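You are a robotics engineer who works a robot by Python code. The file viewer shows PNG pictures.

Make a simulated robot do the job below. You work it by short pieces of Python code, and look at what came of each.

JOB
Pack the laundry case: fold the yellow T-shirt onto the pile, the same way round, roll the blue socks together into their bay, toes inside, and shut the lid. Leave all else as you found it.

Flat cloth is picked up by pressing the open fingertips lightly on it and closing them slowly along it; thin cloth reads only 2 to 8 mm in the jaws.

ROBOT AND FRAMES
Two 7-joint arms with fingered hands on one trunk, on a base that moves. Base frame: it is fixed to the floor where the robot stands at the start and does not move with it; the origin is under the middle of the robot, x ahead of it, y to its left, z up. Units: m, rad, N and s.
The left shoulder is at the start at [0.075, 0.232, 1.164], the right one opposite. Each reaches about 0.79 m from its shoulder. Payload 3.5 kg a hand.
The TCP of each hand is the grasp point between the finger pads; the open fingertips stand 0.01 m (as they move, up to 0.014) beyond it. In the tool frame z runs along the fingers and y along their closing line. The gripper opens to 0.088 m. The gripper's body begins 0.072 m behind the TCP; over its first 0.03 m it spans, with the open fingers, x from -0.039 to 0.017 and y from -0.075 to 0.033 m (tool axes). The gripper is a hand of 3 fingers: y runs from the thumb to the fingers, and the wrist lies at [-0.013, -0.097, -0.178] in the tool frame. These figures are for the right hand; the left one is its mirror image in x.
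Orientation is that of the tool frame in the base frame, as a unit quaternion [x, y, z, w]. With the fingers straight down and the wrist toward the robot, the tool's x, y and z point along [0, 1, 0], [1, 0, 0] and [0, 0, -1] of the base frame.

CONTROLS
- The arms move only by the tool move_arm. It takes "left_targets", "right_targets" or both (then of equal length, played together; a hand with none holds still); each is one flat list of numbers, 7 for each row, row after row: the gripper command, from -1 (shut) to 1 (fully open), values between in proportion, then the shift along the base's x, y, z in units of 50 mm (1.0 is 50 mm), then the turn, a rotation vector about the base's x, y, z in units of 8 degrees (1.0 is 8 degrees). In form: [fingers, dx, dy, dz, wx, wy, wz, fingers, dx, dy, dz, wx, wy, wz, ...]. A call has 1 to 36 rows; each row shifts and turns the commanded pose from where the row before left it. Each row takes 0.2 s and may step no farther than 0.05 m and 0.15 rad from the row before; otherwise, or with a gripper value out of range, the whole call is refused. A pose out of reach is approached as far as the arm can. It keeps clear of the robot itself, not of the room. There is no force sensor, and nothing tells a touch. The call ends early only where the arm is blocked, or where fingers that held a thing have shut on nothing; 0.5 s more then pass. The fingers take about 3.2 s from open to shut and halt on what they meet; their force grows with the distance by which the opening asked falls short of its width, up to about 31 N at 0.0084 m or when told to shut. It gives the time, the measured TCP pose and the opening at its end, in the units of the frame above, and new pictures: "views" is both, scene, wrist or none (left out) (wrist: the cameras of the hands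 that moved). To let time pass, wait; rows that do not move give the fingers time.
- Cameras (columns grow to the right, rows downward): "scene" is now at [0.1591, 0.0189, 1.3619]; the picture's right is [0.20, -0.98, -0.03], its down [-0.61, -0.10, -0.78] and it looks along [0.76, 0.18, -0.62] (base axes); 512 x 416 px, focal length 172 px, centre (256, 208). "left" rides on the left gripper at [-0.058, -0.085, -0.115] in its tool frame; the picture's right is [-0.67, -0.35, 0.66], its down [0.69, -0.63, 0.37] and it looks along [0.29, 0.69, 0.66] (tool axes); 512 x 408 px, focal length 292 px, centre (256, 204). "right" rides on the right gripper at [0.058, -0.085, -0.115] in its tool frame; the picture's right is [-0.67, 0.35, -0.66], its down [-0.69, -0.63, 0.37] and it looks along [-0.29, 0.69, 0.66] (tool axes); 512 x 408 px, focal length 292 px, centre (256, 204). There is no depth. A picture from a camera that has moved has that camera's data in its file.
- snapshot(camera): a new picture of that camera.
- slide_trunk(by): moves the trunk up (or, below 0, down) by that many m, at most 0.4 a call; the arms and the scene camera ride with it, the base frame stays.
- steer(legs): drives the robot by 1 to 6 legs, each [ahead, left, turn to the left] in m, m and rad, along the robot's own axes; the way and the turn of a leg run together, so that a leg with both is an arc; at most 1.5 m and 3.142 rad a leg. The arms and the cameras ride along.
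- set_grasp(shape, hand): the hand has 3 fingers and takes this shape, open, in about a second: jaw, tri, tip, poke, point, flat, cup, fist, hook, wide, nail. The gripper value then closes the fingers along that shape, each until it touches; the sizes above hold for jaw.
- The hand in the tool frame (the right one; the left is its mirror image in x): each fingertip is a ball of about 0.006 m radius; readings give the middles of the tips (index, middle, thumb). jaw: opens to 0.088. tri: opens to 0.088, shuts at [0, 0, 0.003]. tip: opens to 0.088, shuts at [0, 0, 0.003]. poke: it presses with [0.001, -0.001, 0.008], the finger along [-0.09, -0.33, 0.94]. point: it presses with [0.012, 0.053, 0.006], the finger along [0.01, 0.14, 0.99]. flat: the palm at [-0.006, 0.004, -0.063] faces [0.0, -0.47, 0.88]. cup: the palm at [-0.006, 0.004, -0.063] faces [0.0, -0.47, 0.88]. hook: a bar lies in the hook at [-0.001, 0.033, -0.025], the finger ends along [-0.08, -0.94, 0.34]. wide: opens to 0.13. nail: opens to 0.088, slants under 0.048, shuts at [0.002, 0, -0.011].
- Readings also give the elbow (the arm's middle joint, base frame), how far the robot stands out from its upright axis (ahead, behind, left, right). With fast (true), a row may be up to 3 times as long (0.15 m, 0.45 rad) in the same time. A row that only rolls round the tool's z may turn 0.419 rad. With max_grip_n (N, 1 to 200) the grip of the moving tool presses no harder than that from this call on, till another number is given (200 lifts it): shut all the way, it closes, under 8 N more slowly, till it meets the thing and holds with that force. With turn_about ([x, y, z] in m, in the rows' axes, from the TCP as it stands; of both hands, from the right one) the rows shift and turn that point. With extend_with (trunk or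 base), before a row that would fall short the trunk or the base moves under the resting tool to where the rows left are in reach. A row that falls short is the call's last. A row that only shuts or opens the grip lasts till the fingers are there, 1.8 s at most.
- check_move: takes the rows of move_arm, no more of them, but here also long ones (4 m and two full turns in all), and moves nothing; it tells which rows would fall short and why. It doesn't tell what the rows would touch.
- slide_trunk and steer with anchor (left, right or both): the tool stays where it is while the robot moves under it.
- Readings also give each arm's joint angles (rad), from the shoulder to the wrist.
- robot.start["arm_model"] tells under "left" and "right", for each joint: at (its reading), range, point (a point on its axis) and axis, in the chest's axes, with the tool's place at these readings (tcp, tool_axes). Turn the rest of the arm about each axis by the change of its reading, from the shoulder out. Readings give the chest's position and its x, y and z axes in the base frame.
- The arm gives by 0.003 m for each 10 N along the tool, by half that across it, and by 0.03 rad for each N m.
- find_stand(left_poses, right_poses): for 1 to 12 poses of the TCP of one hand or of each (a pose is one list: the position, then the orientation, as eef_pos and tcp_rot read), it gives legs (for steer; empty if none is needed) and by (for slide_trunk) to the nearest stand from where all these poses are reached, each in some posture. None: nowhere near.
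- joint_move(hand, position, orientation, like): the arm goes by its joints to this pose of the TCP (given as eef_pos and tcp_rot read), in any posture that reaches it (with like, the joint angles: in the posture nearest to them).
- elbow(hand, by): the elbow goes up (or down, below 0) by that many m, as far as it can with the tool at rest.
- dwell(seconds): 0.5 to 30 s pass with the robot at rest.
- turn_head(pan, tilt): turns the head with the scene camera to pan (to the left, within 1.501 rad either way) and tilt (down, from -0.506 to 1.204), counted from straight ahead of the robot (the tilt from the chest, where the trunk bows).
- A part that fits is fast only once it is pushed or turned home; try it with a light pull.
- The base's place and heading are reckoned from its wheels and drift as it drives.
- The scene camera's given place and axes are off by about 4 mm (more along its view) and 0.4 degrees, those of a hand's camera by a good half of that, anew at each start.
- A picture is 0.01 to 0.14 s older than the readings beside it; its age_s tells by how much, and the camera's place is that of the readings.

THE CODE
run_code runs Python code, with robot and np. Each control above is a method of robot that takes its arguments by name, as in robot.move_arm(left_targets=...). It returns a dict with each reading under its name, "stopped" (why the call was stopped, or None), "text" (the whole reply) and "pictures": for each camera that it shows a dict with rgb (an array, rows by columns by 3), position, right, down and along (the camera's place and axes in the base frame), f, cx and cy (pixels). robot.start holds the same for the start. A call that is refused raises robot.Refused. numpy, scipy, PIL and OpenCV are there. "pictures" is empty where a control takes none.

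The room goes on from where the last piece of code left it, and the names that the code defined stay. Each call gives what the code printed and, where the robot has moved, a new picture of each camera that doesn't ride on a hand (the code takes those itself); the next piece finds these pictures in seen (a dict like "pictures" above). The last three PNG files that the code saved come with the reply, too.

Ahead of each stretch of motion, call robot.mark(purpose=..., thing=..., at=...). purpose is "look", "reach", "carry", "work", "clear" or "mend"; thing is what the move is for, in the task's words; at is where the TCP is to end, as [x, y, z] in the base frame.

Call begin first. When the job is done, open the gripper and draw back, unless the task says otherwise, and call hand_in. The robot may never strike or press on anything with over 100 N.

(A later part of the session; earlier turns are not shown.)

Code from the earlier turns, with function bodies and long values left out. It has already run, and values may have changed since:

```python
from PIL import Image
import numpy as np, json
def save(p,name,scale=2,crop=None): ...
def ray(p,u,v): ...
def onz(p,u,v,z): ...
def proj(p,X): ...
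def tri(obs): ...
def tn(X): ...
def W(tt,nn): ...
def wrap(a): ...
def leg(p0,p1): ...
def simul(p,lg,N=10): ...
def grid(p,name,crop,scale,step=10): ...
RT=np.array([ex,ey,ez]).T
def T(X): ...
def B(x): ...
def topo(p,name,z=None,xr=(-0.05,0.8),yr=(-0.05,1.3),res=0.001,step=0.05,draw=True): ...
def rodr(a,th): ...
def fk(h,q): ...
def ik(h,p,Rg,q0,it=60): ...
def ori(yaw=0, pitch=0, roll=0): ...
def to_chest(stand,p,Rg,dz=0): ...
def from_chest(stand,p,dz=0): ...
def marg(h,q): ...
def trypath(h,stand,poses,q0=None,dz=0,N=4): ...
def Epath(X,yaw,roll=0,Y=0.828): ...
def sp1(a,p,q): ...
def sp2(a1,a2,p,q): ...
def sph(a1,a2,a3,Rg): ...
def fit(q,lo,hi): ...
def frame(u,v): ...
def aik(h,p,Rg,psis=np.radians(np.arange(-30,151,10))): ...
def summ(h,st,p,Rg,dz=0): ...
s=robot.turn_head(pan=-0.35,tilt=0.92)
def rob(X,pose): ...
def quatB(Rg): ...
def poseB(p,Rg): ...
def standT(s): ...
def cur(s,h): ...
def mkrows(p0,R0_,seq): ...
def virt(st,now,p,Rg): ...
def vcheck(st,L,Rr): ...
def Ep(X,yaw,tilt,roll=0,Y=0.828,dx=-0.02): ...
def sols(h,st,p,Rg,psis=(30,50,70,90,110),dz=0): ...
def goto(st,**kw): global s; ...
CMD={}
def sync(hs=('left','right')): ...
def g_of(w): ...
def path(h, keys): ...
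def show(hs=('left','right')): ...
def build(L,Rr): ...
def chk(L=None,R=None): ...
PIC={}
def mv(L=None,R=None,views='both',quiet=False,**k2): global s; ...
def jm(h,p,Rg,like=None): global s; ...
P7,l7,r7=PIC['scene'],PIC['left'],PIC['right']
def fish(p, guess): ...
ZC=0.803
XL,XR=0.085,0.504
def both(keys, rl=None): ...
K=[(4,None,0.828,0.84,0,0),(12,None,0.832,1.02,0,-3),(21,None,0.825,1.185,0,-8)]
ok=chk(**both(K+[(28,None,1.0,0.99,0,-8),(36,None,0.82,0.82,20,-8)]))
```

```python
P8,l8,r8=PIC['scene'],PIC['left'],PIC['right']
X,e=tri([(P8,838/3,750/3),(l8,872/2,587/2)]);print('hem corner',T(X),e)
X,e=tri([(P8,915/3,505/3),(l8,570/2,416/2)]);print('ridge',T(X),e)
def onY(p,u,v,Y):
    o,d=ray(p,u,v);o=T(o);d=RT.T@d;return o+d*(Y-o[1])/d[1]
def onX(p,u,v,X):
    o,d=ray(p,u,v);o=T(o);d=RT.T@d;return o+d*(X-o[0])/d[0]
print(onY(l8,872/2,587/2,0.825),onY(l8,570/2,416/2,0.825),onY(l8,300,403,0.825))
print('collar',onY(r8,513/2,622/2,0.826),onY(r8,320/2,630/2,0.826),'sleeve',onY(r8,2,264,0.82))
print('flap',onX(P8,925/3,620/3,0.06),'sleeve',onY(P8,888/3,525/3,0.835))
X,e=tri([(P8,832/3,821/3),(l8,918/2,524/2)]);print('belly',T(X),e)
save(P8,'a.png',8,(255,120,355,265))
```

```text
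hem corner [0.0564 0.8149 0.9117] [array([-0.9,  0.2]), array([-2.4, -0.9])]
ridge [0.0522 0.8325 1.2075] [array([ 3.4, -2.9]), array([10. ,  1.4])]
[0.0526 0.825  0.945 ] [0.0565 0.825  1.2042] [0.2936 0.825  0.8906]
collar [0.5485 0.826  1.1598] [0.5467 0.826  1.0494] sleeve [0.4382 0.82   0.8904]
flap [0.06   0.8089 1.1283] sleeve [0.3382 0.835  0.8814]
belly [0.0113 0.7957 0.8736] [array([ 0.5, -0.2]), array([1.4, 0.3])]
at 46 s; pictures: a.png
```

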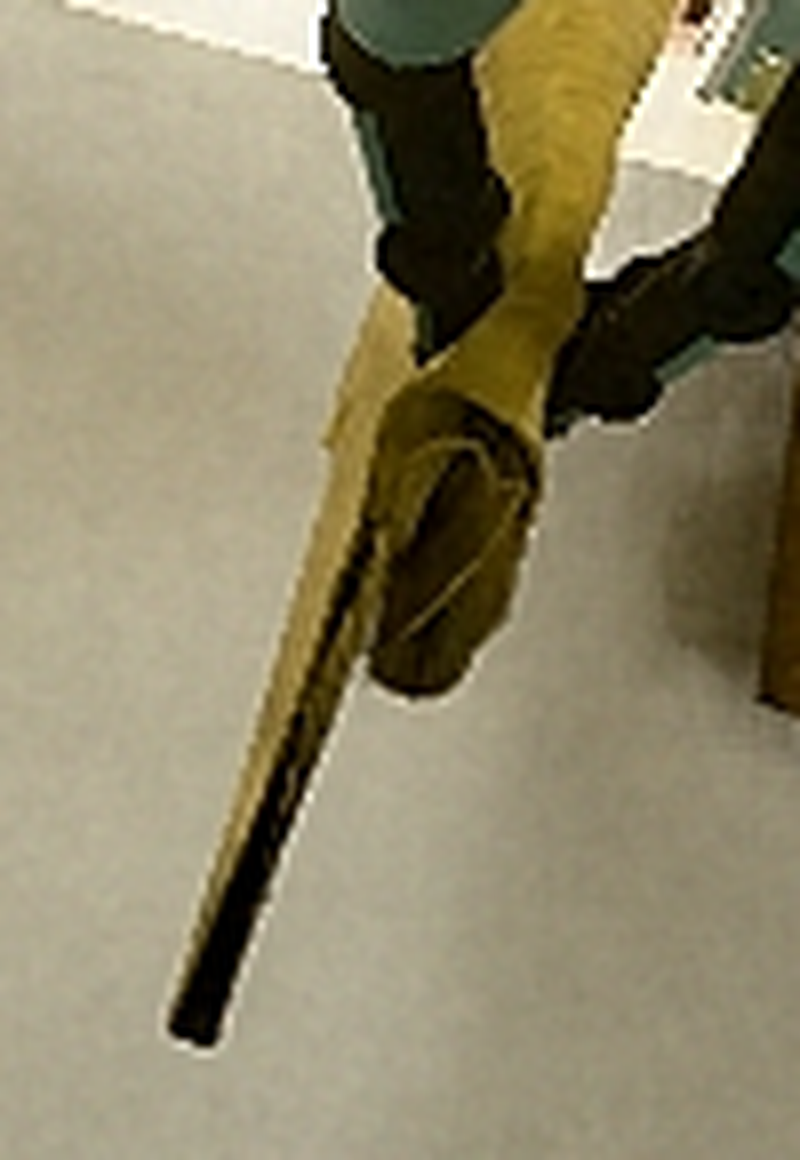

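```python
K=[(3,None,0.826,1.168,0,-8),(6,None,0.868,1.135,0,-8),(12,None,0.965,1.04,0,-8),(18,None,1.02,0.976,0,-8)]
ok=chk(**both(K))
if ok:
    robot.mark(purpose='work',thing='fold the left side of the yellow T-shirt under',at=B([XR,1.02,0.976]).tolist())
    mv(**both(K))
    save(PIC['scene'],'a.png',4,(130,60,400,290));save(PIC['left'],'b.png',2);save(PIC['right'],'c.png',2)
```

```text
left_targets 18 max step 0.025 0.0
right_targets 18 max step 0.025 0.0
every row is in reach
t 54.8 chest 1.145
left p [0.0858 1.0198 0.9754] err [ 0.0008 -0.0002 -0.0006] rot [ 0.001 -0.003 -0.002] gap 0.0064 q [1.243, 0.55, -0.791, 1.792, 2.402, -1.911, -0.26] 
   tips [[-0.0062, 0.0106, 0.0031], [0.0074, 0.0091, 0.0024], [-0.0027, -0.0013, -0.0006]] tipz [0.9663 0.967  0.97  ] elbow [-0.143  1.239  1.053]
right p [0.5043 1.0198 0.9752] err [ 0.0003 -0.0002 -0.0008] rot [-0.002  0.001 -0.   ] gap 0.0074 q [1.269, 0.771, -0.501, 0.899, 1.733, -1.494, -0.286] 
   tips [[0.0049, 0.0098, 0.0031], [-0.0088, 0.0088, 0.0023], [0.0024, -0.0025, -0.0004]] tipz [0.9654 0.9681 0.9693] elbow [0.296 0.716 1.095]
at 55 s; pictures: scene, a.png, b.png, c.png
```

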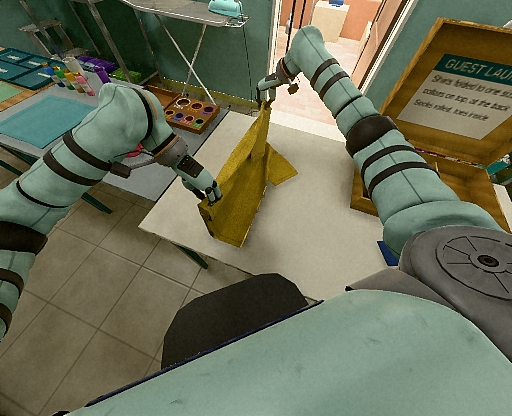

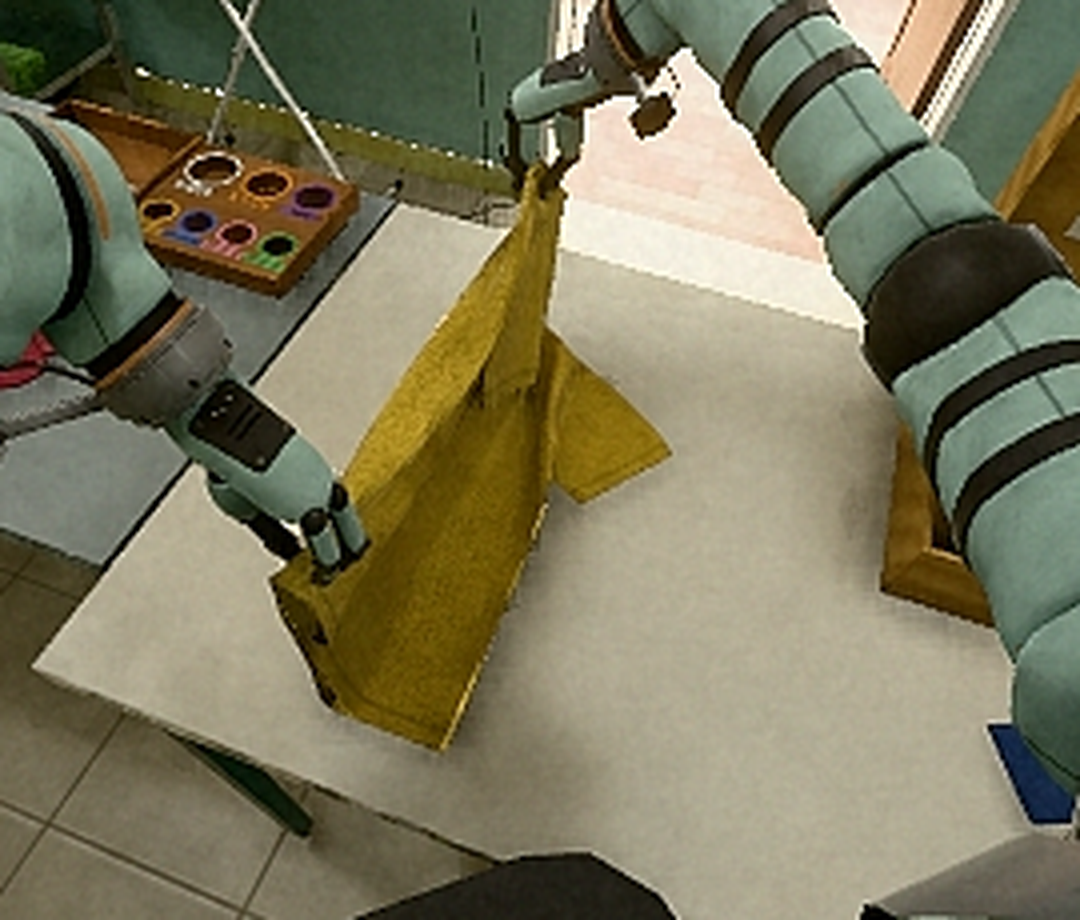

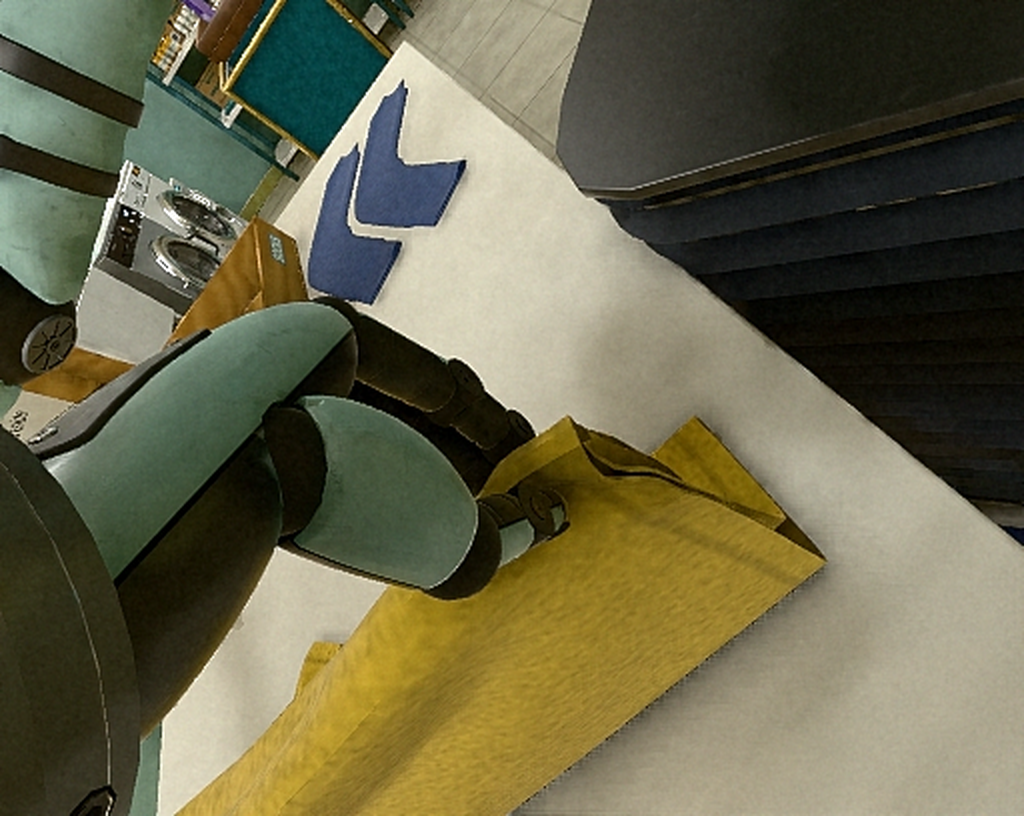

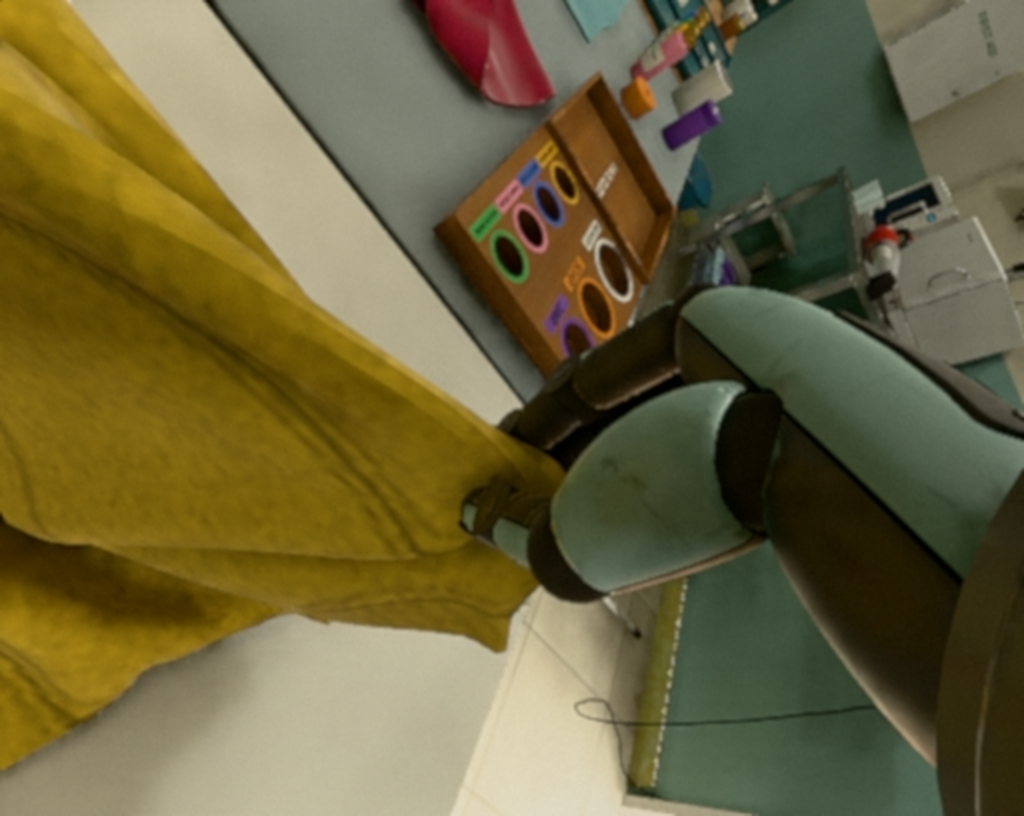

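```python
P9,l9,r9=PIC['scene'],PIC['left'],PIC['right']
a=topo(P9,None,z=ZC,xr=(-0.02,0.62),yr=(0.7,1.15),res=0.0008);b=topo(l9,None,z=ZC,xr=(-0.02,0.62),yr=(0.7,1.15),res=0.0008)
Image.fromarray(np.hstack([a,b])).save('a.png')
print(T(onz(l9,696/2,417/2,0.805)),T(onz(l9,826/2,563/2,0.805)),T(onz(l9,260,405,0.805)))
X,e=tri([(l9,633/2,186/2),(l7,622/2,108/2)]);print(T(X),e)
X,e=tri([(l9,633/2,200/2),(l7,640/2,143/2)]);print(T(X),e)
```

```text
[0.0557 0.9178 0.805 ] [0.0556 1.0185 0.805 ] [0.2611 1.0262 0.805 ]
[0.0067 0.8499 0.9068] [array([-15.6,   3.4]), array([ 67.9, -16.9])]
[0.002  0.8032 0.8662] [array([-11.8,  -0.7]), array([33.1,  1.7])]
at 55 s; pictures: a.png
```

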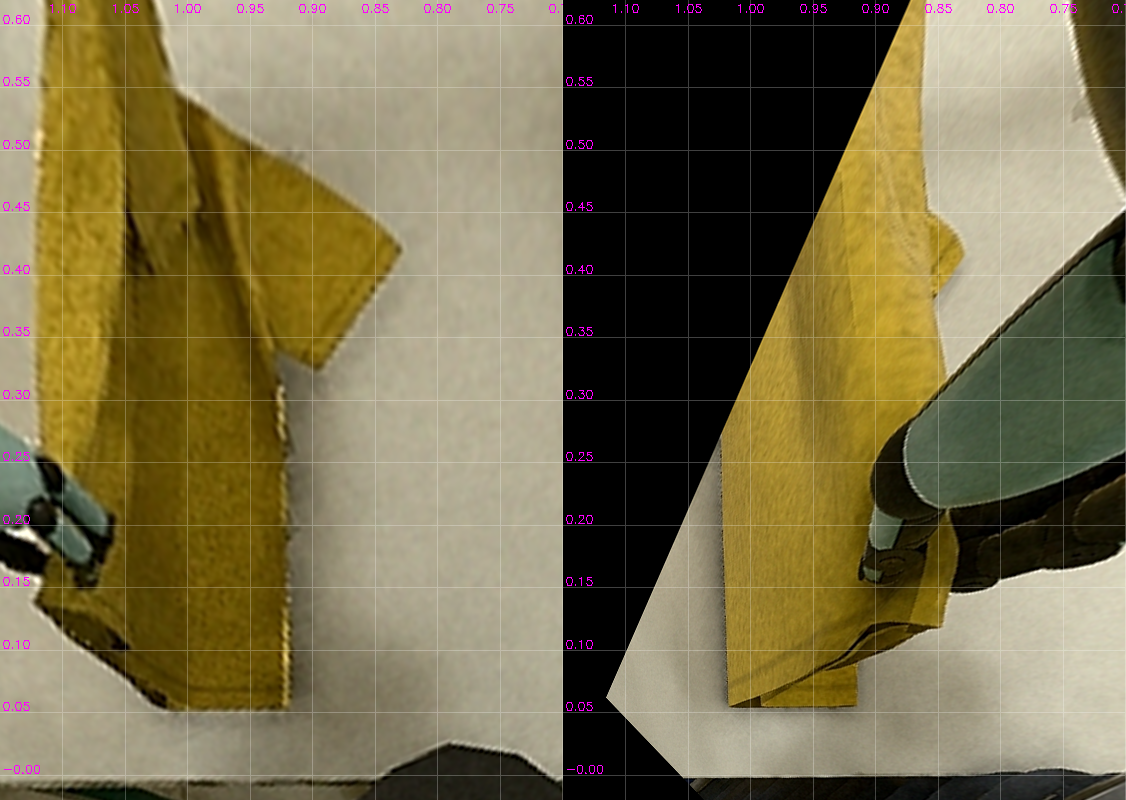

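```python
K=[(3,None,0.99,0.982,0,-8),(8,None,0.93,0.925,6,-7),(13,None,0.875,0.865,17,-4),(18,None,0.838,0.823,25,-2)]
ok=chk(**both(K))
if ok:
    robot.mark(purpose='work',thing='lay the yellow T-shirt over its tucked sides',at=B([XR,0.838,0.823]).tolist())
    mv(**both(K))
    save(PIC['scene'],'a.png',4,(130,60,400,290));save(PIC['left'],'b.png',2);save(PIC['right'],'c.png',2)
```

```text
left_targets 18 max step 0.019 0.038
right_targets 18 max step 0.019 0.04
every row is in reach
t 63.2 chest 1.1446
left p [0.0855 0.8375 0.8227] err [ 0.0005 -0.0005 -0.0003] rot [-0.004 -0.009  0.001] gap 0.0058 q [1.26, -0.014, -1.297, 1.651, 1.712, -1.819, 0.119] 
   tips [[-0.0057, 0.0103, 0.0031], [0.0071, 0.0075, 0.0018], [-0.0027, -0.0013, -0.0006]] tipz [0.8095 0.812  0.8178] elbow [-0.055  1.096  1.004]
right p [0.5037 0.8378 0.8216] err [-0.0003 -0.0002 -0.0014] rot [-0.004 -0.002 -0.   ] gap 0.0042 q [0.545, 0.843, 0.007, 1.007, 2.187, -1.342, -0.995] 
   tips [[0.0049, 0.0098, 0.0031], [-0.0103, 0.0056, 0.002], [0.0013, -0.0003, 0.0002]] tipz [0.8167 0.8165 0.8152] elbow [0.241 0.567 0.97 ]
at 63 s; pictures: scene, a.png, b.png, c.png
```

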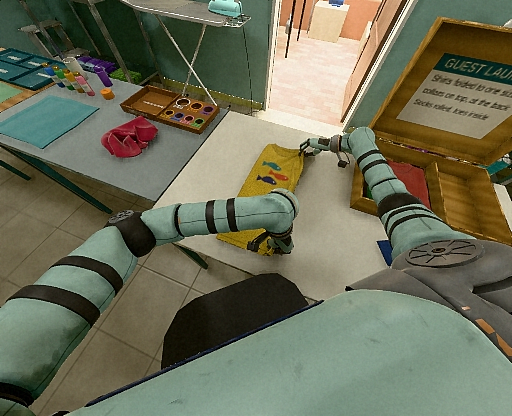

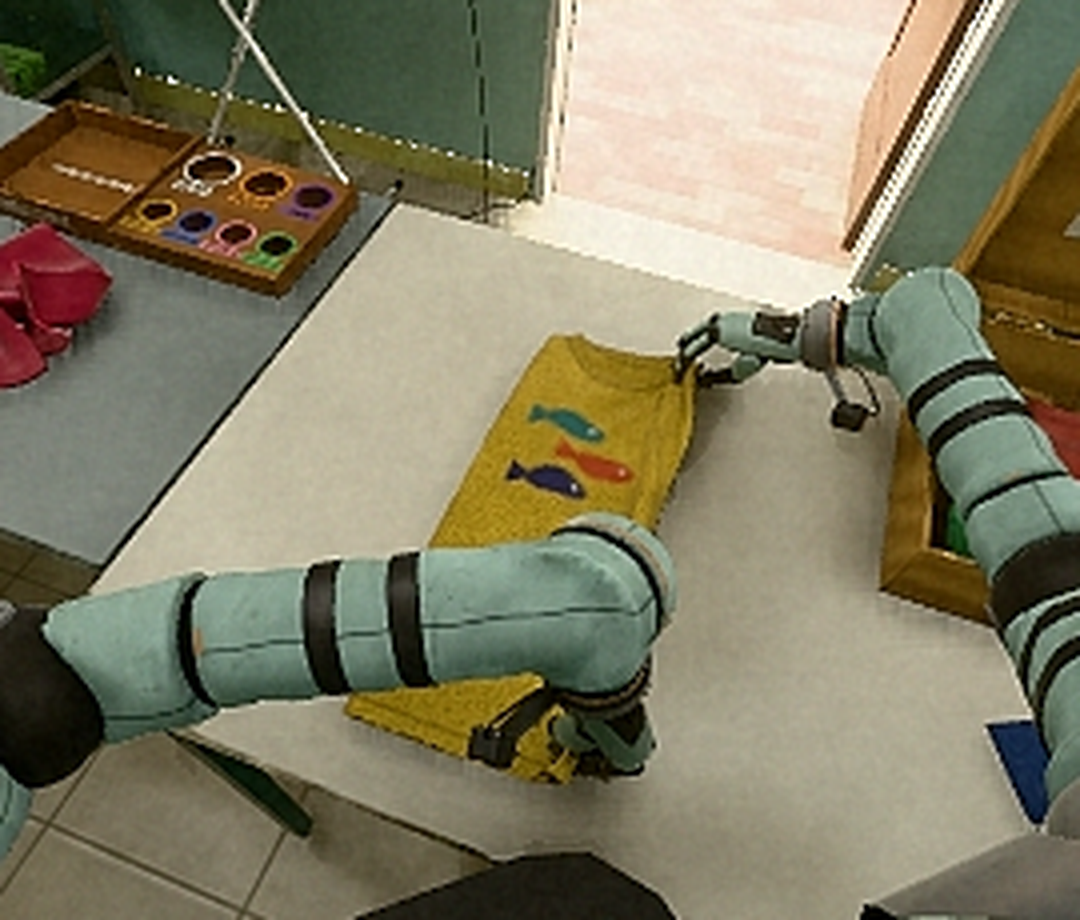

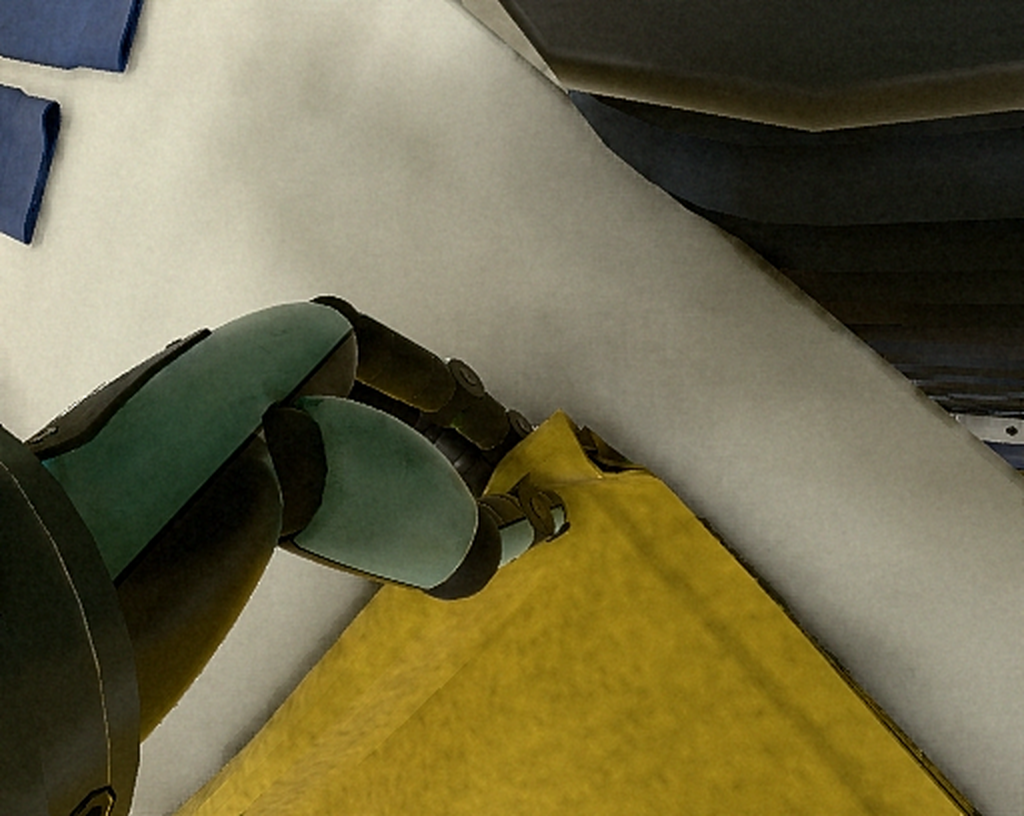

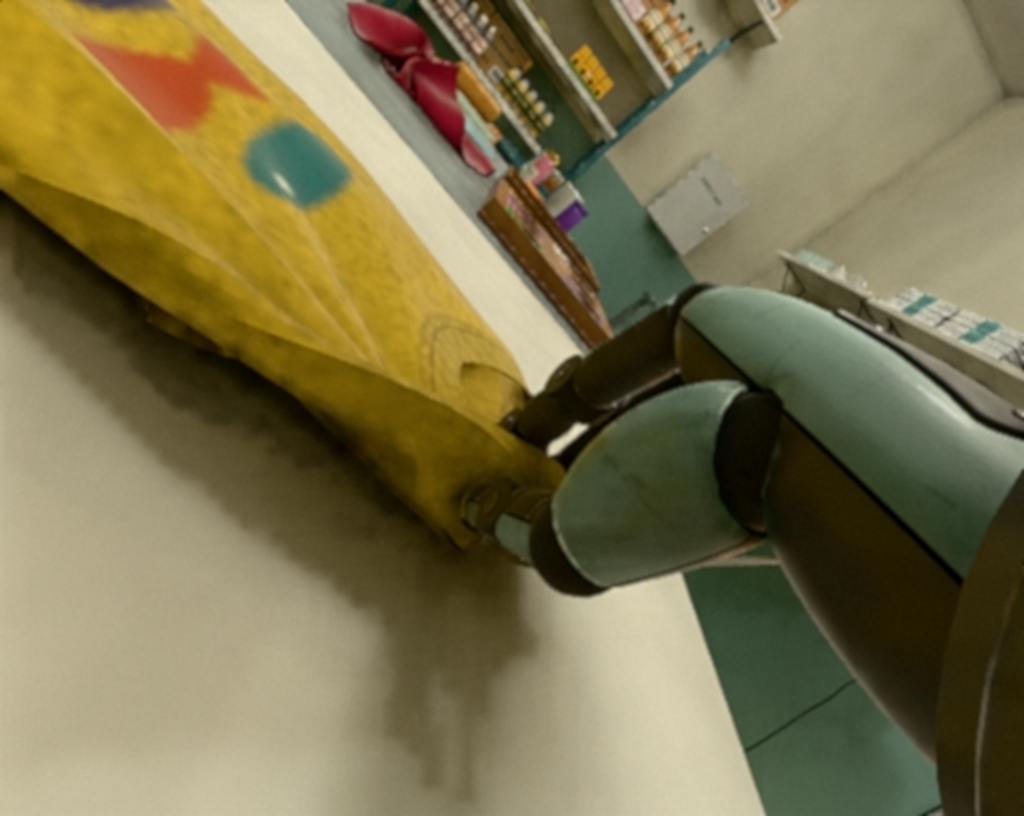

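```python
P10,l10,r10=PIC['scene'],PIC['left'],PIC['right']
kw=dict(z=0.812,xr=(-0.02,0.62),yr=(0.72,1.08),res=0.0007)
Image.fromarray(np.hstack([topo(P10,None,**kw),topo(l10,None,**kw),topo(r10,None,**kw)])).save('a.png')
```

```text
at 63 s; pictures: a.png
```

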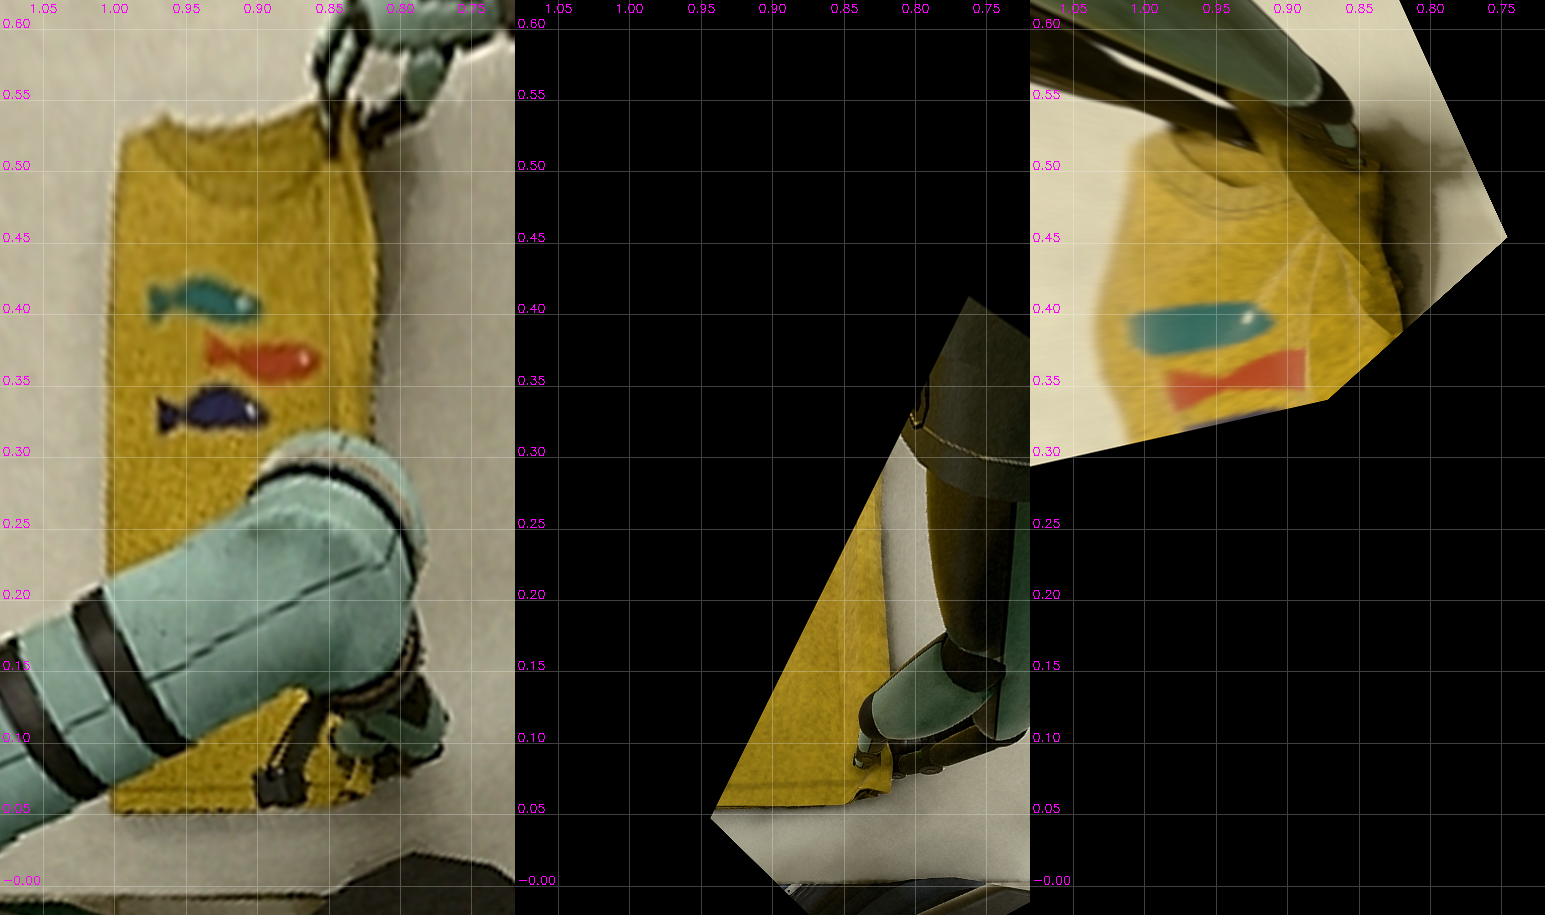

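```python
K=[(6,g_of(0.032),0.826,0.825,25,-2),(10,g_of(0.04),0.80,0.855,20,-2),(15,g_of(0.055),0.79,0.93,8,0)]
ok=chk(**both(K))
if ok:
    robot.mark(purpose='clear',thing='the yellow T-shirt',at=B([XR,0.79,0.93]).tolist())
    mv(**both(K))
    P11,l11,r11=PIC['scene'],PIC['left'],PIC['right']
    save(PIC['scene'],'a.png',4,(130,60,400,290));save(PIC['left'],'b.png',2);save(PIC['right'],'c.png',2)
```

```text
left_targets 15 max step 0.018 0.042
right_targets 15 max step 0.018 0.042
every row is in reach
t 67.7 chest 1.1449
left p [0.0855 0.7894 0.9297] err [ 0.0005 -0.0006 -0.0003] rot [ 0.001 -0.003  0.001] gap 0.0547 q [1.518, 0.066, -1.199, 1.756, 1.939, -1.491, 0.07] 
   tips [[-0.0047, 0.0331, 0.0028], [0.0094, 0.0335, 0.0029], [0.0001, -0.0338, 0.003]] tipz [0.9163 0.9162 0.9255] elbow [-0.03   1.117  1.082]
right p [0.5037 0.7905 0.9292] err [-0.0003  0.0005 -0.0008] rot [ 0.004  0.001 -0.005] gap 0.055 q [0.611, 1.168, -0.122, 1.237, 2.213, -1.531, -0.515] 
   tips [[0.0048, 0.0324, 0.0032], [-0.0089, 0.0338, 0.004], [0.0007, -0.0336, 0.0035]] tipz [0.9247 0.9241 0.9149] elbow [0.268 0.523 1.052]
at 68 s; pictures: scene, a.png, b.png, c.png
```

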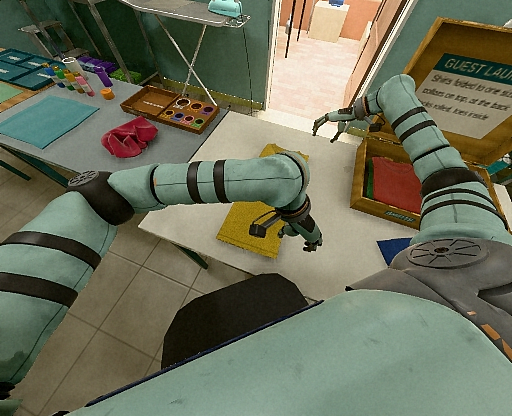

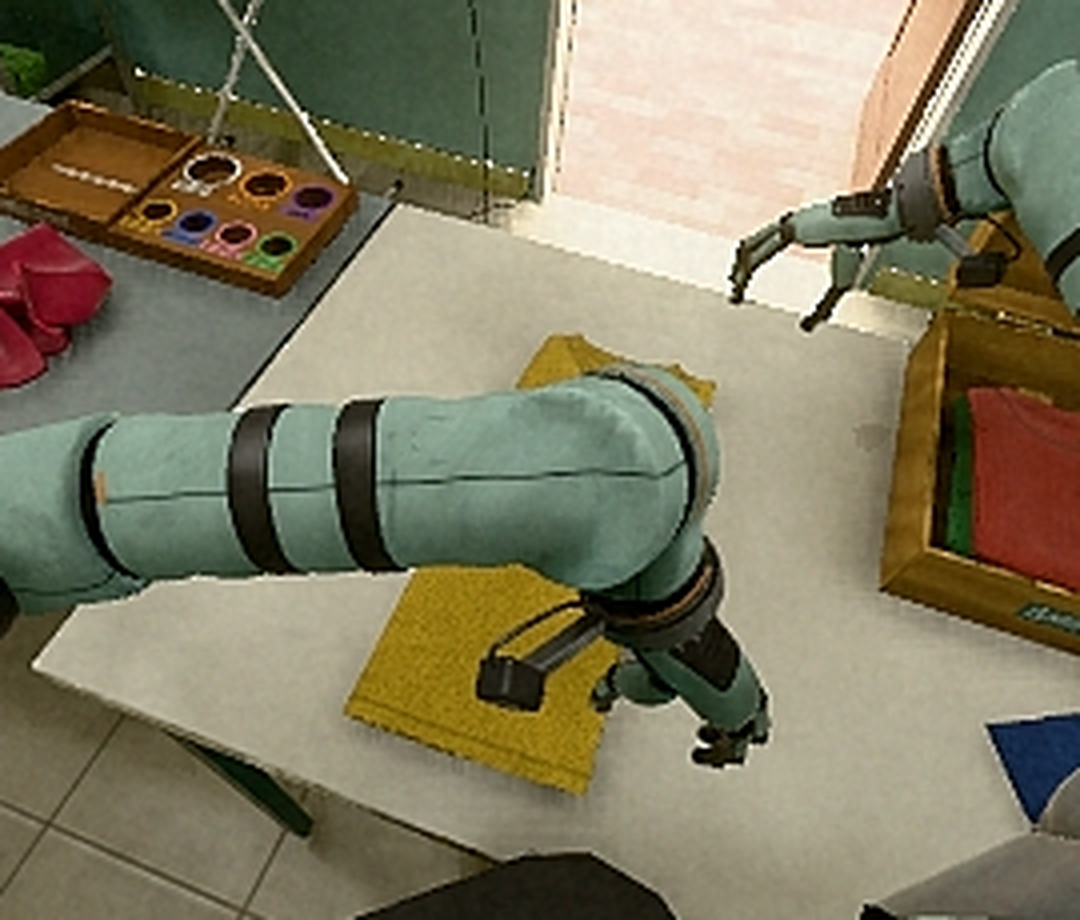

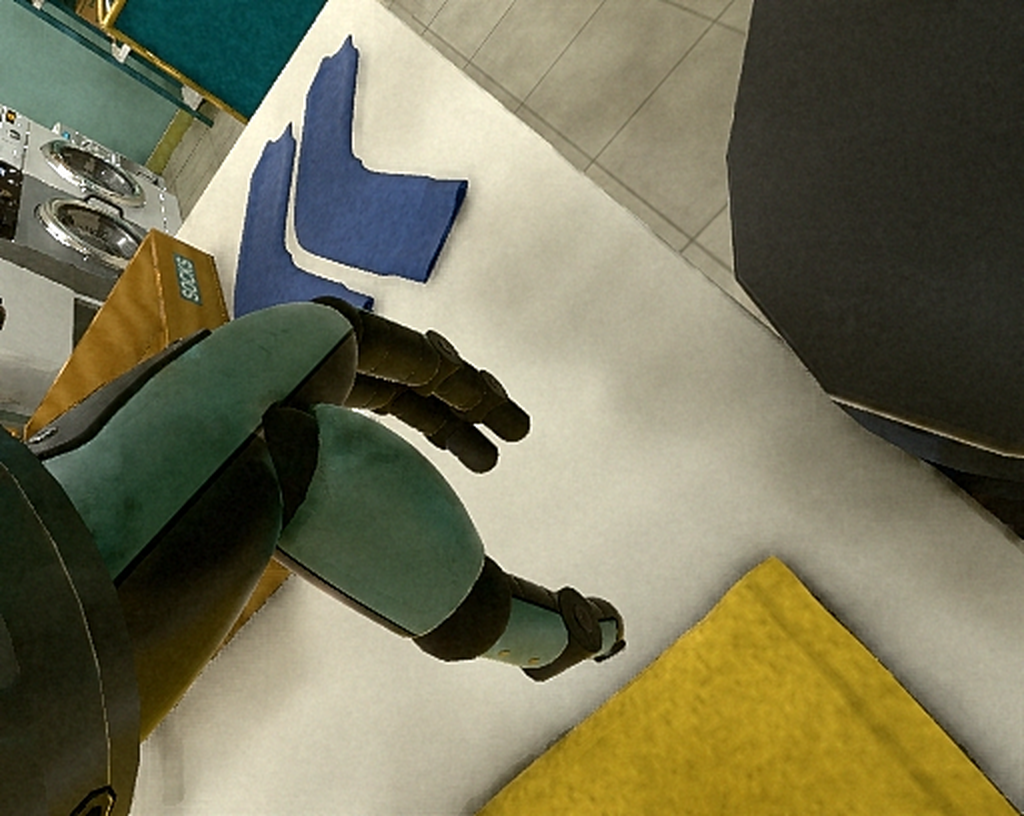

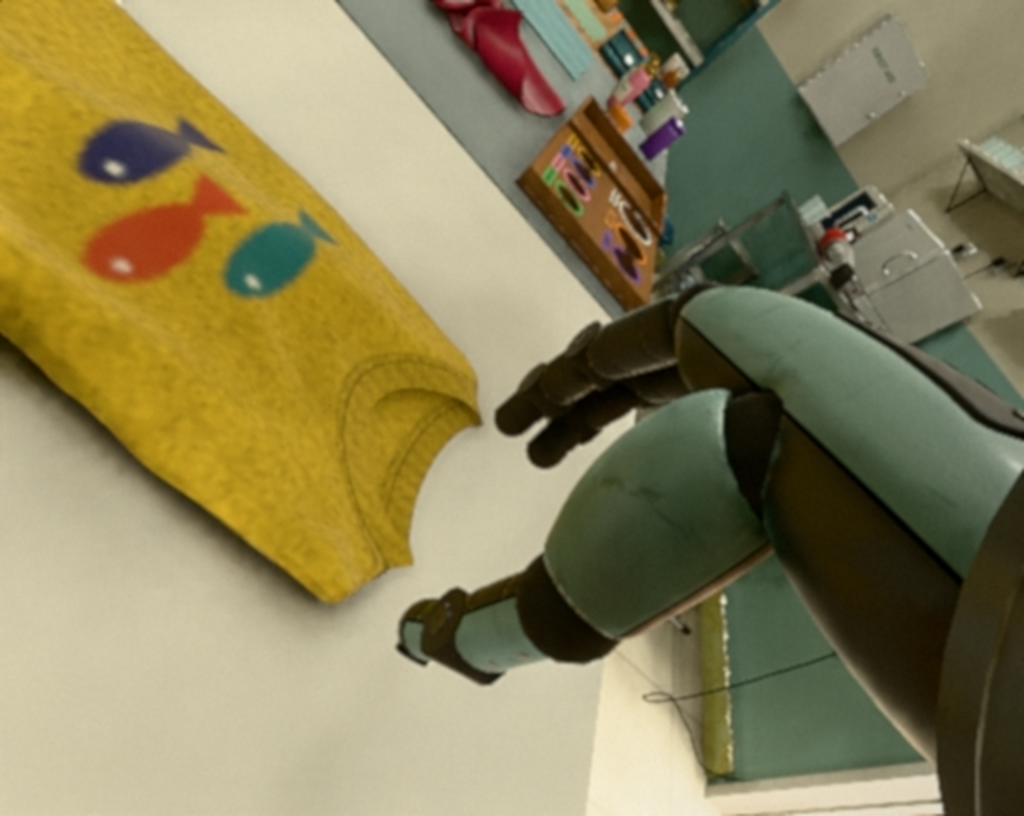

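```python
stG=(-0.197,0.908,0.0);stP=(-0.197,0.462,0.0)
def two(X,Yc,z,pitch=0,hw=0.072,yaw=10,roll=8):
    return ([X,Yc+hw,z],ori(-yaw,pitch,-roll)),([X,Yc-hw,z],ori(yaw,pitch,roll))
pl=[two(0.27,0.908,0.93,hw=0.1),two(0.298,0.908,0.815),two(0.30,0.908,1.0,10),two(0.32,0.908,1.15,25),two(0.615,0.908,1.12,50),two(0.615,0.908,1.07,50),two(0.52,0.908,0.97,35),two(0.41,0.908,0.865,10)]
c=vcheck(stG,[a for a,b in pl],[b for a,b in pl]);print(c['text'])
for (pa,Ra),(pb,Rb) in pl:
    print(np.round(pb,2),summ('left',stG,pa,Ra),'|',summ('right',stG,pb,Rb))
```

```text
every row is in reach
left fingertips at the last pose, as now bent (base frame): [[1.398, -0.346, 0.868], [1.412, -0.352, 0.866], [1.428, -0.287, 0.856]]
right fingertips at the last pose, as now bent (base frame): [[1.278, -0.319, 0.868], [1.264, -0.319, 0.866], [1.276, -0.253, 0.857]]
[0.27 0.81 0.93] d0.32 +[-10..150] -[-10..150] | d0.32 +[-10..150] -[-10..150]
[0.3  0.84 0.82] d0.39 +[-10..10] -[-10..150] | d0.39 +[-10..10] -[-10..150]
[0.3  0.84 1.  ] d0.32 +[-10..150] -[-10..150] | d0.32 +[-10..150] -[-10..150]
[0.32 0.84 1.15] d0.32 +[-10..150] -[-10..150] | d0.32 +[-10..150] -[-10..150]
[0.62 0.84 1.12] d0.56 +[150..150] -[-30..140] | d0.56 +[150..150] -[-30..140]
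[0.62 0.84 1.07] d0.56 +[110..150] -[-30..130] | d0.56 +[110..150] -[-30..130]
[0.52 0.84 0.97] d0.49 +[] -[-20..150] | d0.49 +[] -[-20..150]
[0.41 0.84 0.86] d0.45 +[-20..130] -[-20..150] | d0.45 +[-20..130] -[-20..150]
at 68 s; pictures: scene
```

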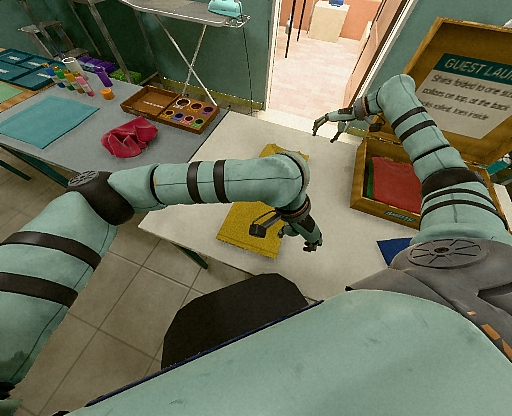

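```python
now=standT(s)
(pa,Ra),(pb,Rb)=two(0.285,0.908,0.92,hw=0.115)
L=[(18,g_of(0.06),*virt(stG,now,pa,Ra))];Rr=[(18,g_of(0.06),*virt(stG,now,pb,Rb))]
if chk(L,Rr):
    robot.mark(purpose='reach',thing='the yellow T-shirt at half length',at=B(pb).tolist())
    mv(L,Rr,views='none')
    goto(stG);sync()
    s=robot.turn_head(pan=0.0,tilt=0.85);P12=s['pictures']['scene'];show()
    save(P12,'a.png',3);_=topo(P12,'b.png',z=0.811,xr=(-0.03,0.72),yr=(0.25,1.28))
```

```text
left_targets 18 max step 0.022 0.118
right_targets 18 max step 0.019 0.039
every row is in reach
t 72.5 chest 1.1446
left p [0.0882 1.1763 0.9186] err [-0.0009 -0.0011 -0.0014] rot [0.002 0.005 0.001] gap 0.0602 q [1.117, 1.009, -0.993, 2.147, 1.248, -1.515, 1.681] 
   tips [[-0.0054, 0.035, 0.0027], [0.0101, 0.0368, 0.0025], [0.0, -0.036, 0.0035]] tipz [0.9105 0.9086 0.9093] elbow [-0.268  1.294  1.08 ]
right p [0.2393 1.0027 0.9179] err [ 0.0007  0.0001 -0.0021] rot [-0.001  0.007 -0.   ] gap 0.0605 q [0.899, 0.871, -0.712, 2.142, 1.269, -1.728, 1.595] 
   tips [[0.0057, 0.0358, 0.0028], [-0.0084, 0.0357, 0.0026], [0.0005, -0.0364, 0.0034]] tipz [0.9098 0.9079 0.9088] elbow [0.28  0.636 1.017]
leg [ 0.052  0.124 -0.708]
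None [-0.1964  0.9099  0.0206] 1.1809868516259663
left p [0.2815 1.0297 0.9185] err [ 0.0003  0.0001 -0.0004] rot [0.    0.    0.003] gap 0.0602 q [1.119, 1.009, -0.993, 2.147, 1.248, -1.52, 1.688] 
   tips [[-0.0054, 0.035, 0.0027], [0.0101, 0.0368, 0.0025], [0.0, -0.036, 0.0035]] tipz [0.9104 0.9085 0.9092] elbow [0.085 1.348 1.08 ]
right p [0.286  0.7998 0.9184] err [ 0.0005  0.0002 -0.0002] rot [0. 0. 0.] gap 0.0605 q [0.901, 0.871, -0.712, 2.142, 1.271, -1.73, 1.595] 
   tips [[0.0057, 0.0358, 0.0028], [-0.0084, 0.0357, 0.0026], [0.0005, -0.0364, 0.0034]] tipz [0.9103 0.9085 0.9093] elbow [0.082 0.492 1.018]
at 76 s; pictures: scene, a.png, b.png
```

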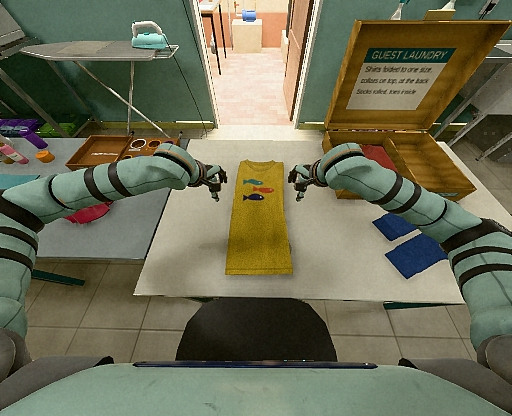

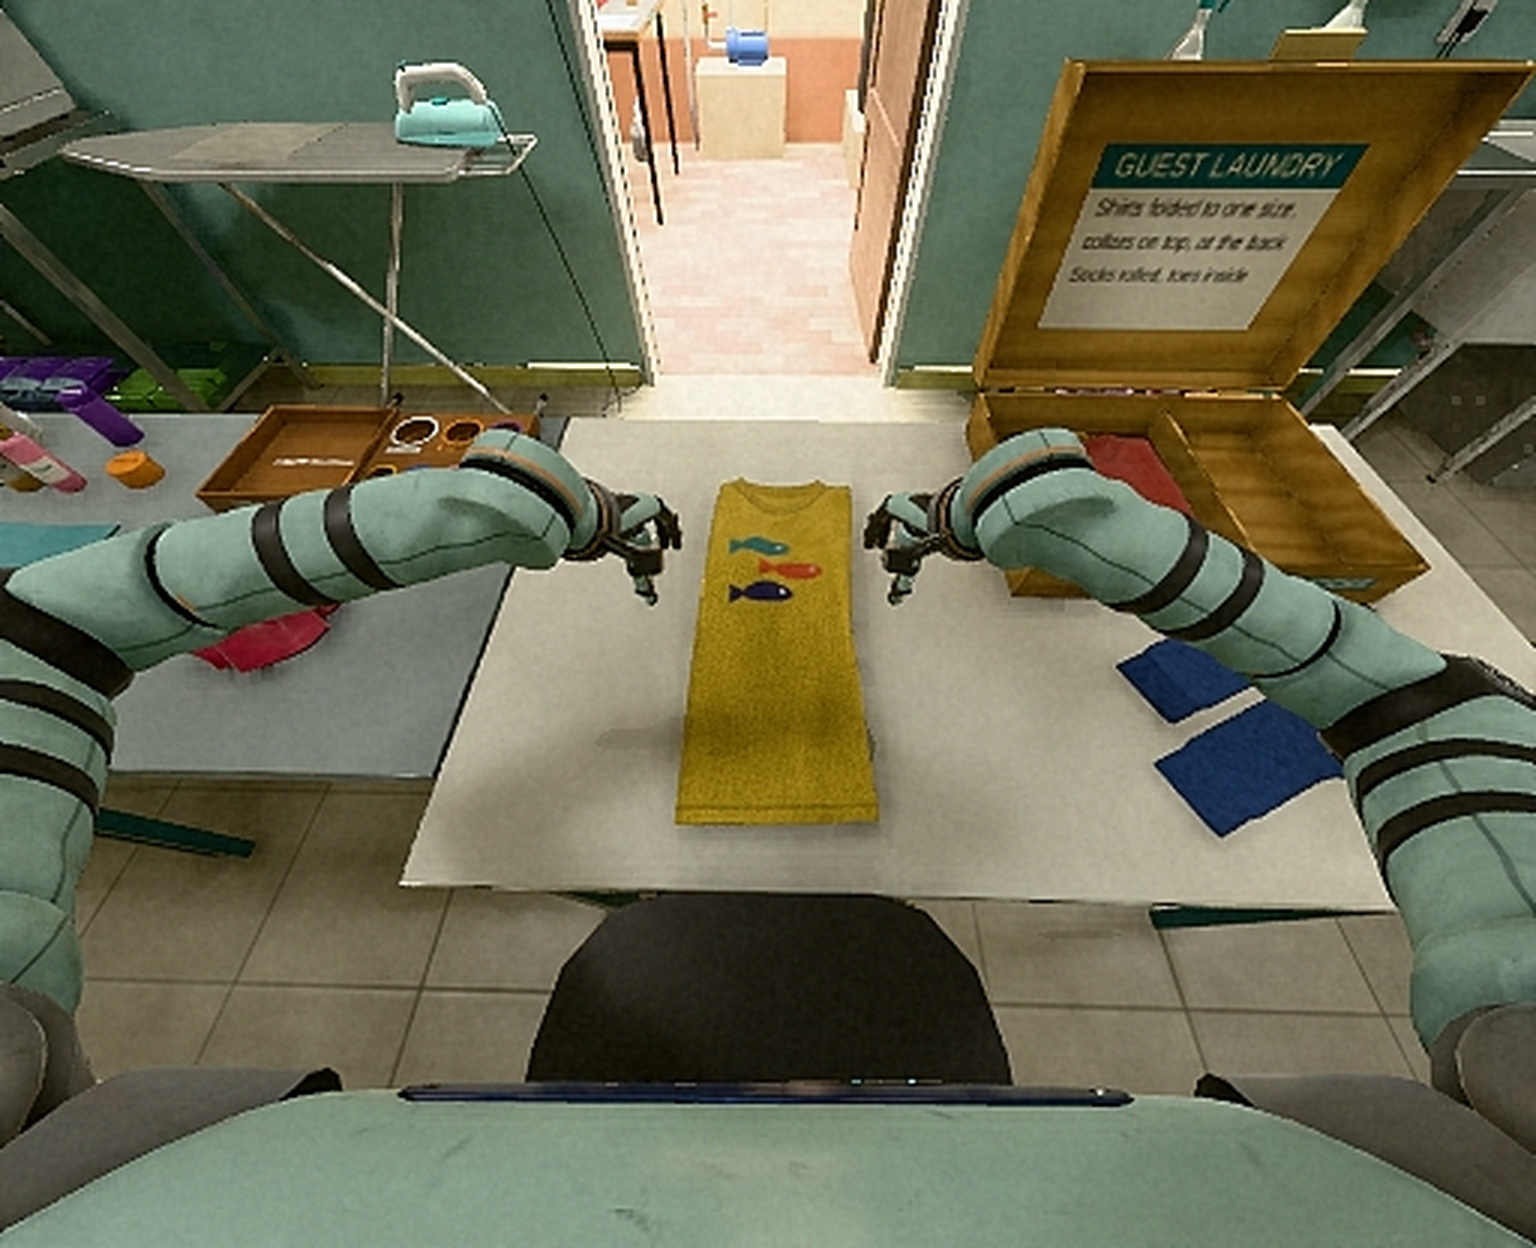

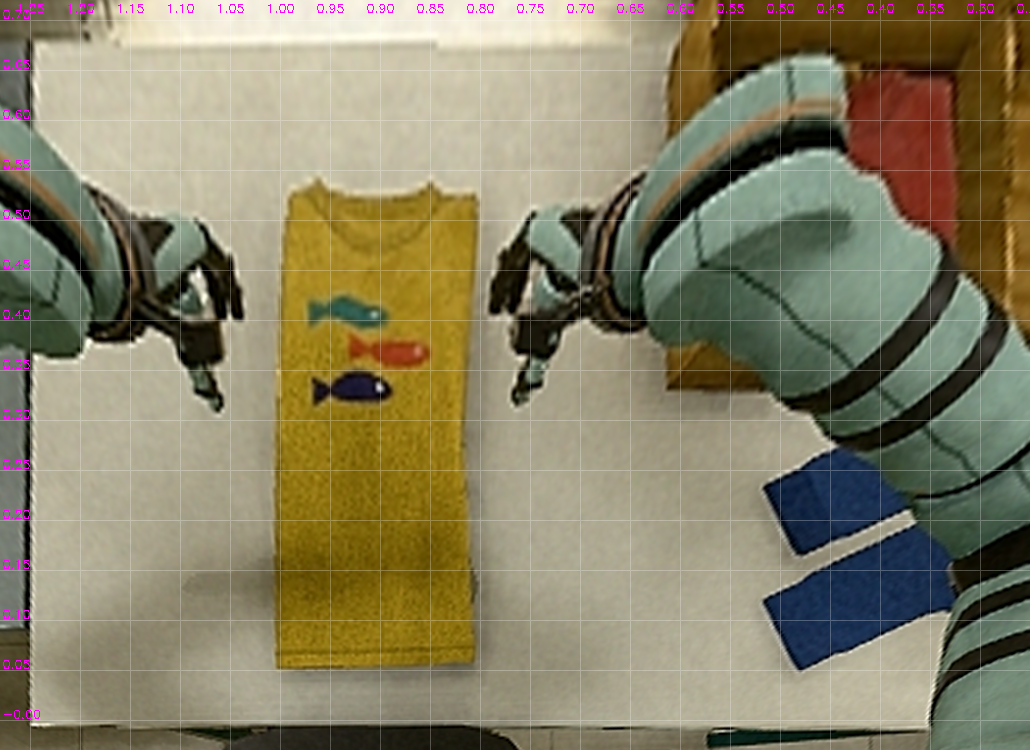

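```python
l12=robot.snapshot(camera='left')['pictures']['left'];r12=robot.snapshot(camera='right')['pictures']['right']
kw=dict(z=0.809,xr=(0.15,0.6),yr=(0.75,1.08),res=0.0007)
Image.fromarray(np.hstack([topo(l12,None,**kw),topo(r12,None,**kw)])).save('a.png')
def k2(keys):
    # keys: (row,g,X,Yc,z,pitch[,hw])
    L=[];Rr=[]
    for k in keys:
        a,b=two(k[2],k[3],k[4],k[5],*(k[6:7] or (HW,)));L.append((k[0],k[1],*a));Rr.append((k[0],k[1],*b))
    return dict(L=L,R=Rr)
HW=0.070;YC=0.9105
K=[(6,None,0.295,YC,0.84,0),(9,None,0.295,YC,0.819,0),(12,None,0.295,YC,0.8115,0)]
if chk(**k2(K)):
    robot.mark(purpose='reach',thing='the yellow T-shirt at half length',at=B([0.295,YC-HW,0.812]).tolist())
    mv(**k2(K));save(PIC['left'],'b.png',2);save(PIC['right'],'c.png',2)
```

```text
left_targets 12 max step 0.021 0.003
right_targets 12 max step 0.02 0.002
every row is in reach
t 78.9 chest 1.1447
left p [0.2954 0.9809 0.8134] err [0.0004 0.0004 0.0019] rot [-0.003 -0.007 -0.001] gap 0.0602 q [0.991, 0.752, -1.11, 1.902, 0.908, -1.372, 1.634] 
   tips [[-0.0053, 0.036, 0.0033], [0.0084, 0.0369, 0.0032], [0.0, -0.036, 0.0035]] tipz [0.8051 0.8033 0.8037] elbow [0.09  1.298 1.007]
right p [0.2954 0.841  0.8137] err [0.0004 0.0005 0.0022] rot [-0.    -0.003 -0.   ] gap 0.0605 q [0.791, 0.668, -0.864, 1.925, 0.892, -1.518, 1.506] 
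   tips [[0.0057, 0.0358, 0.0028], [-0.0084, 0.0357, 0.0026], [0.0005, -0.0364, 0.0034]] tipz [0.8058 0.8041 0.8043] elbow [0.07  0.535 0.959]
at 79 s; pictures: scene, a.png, b.png, c.png
```

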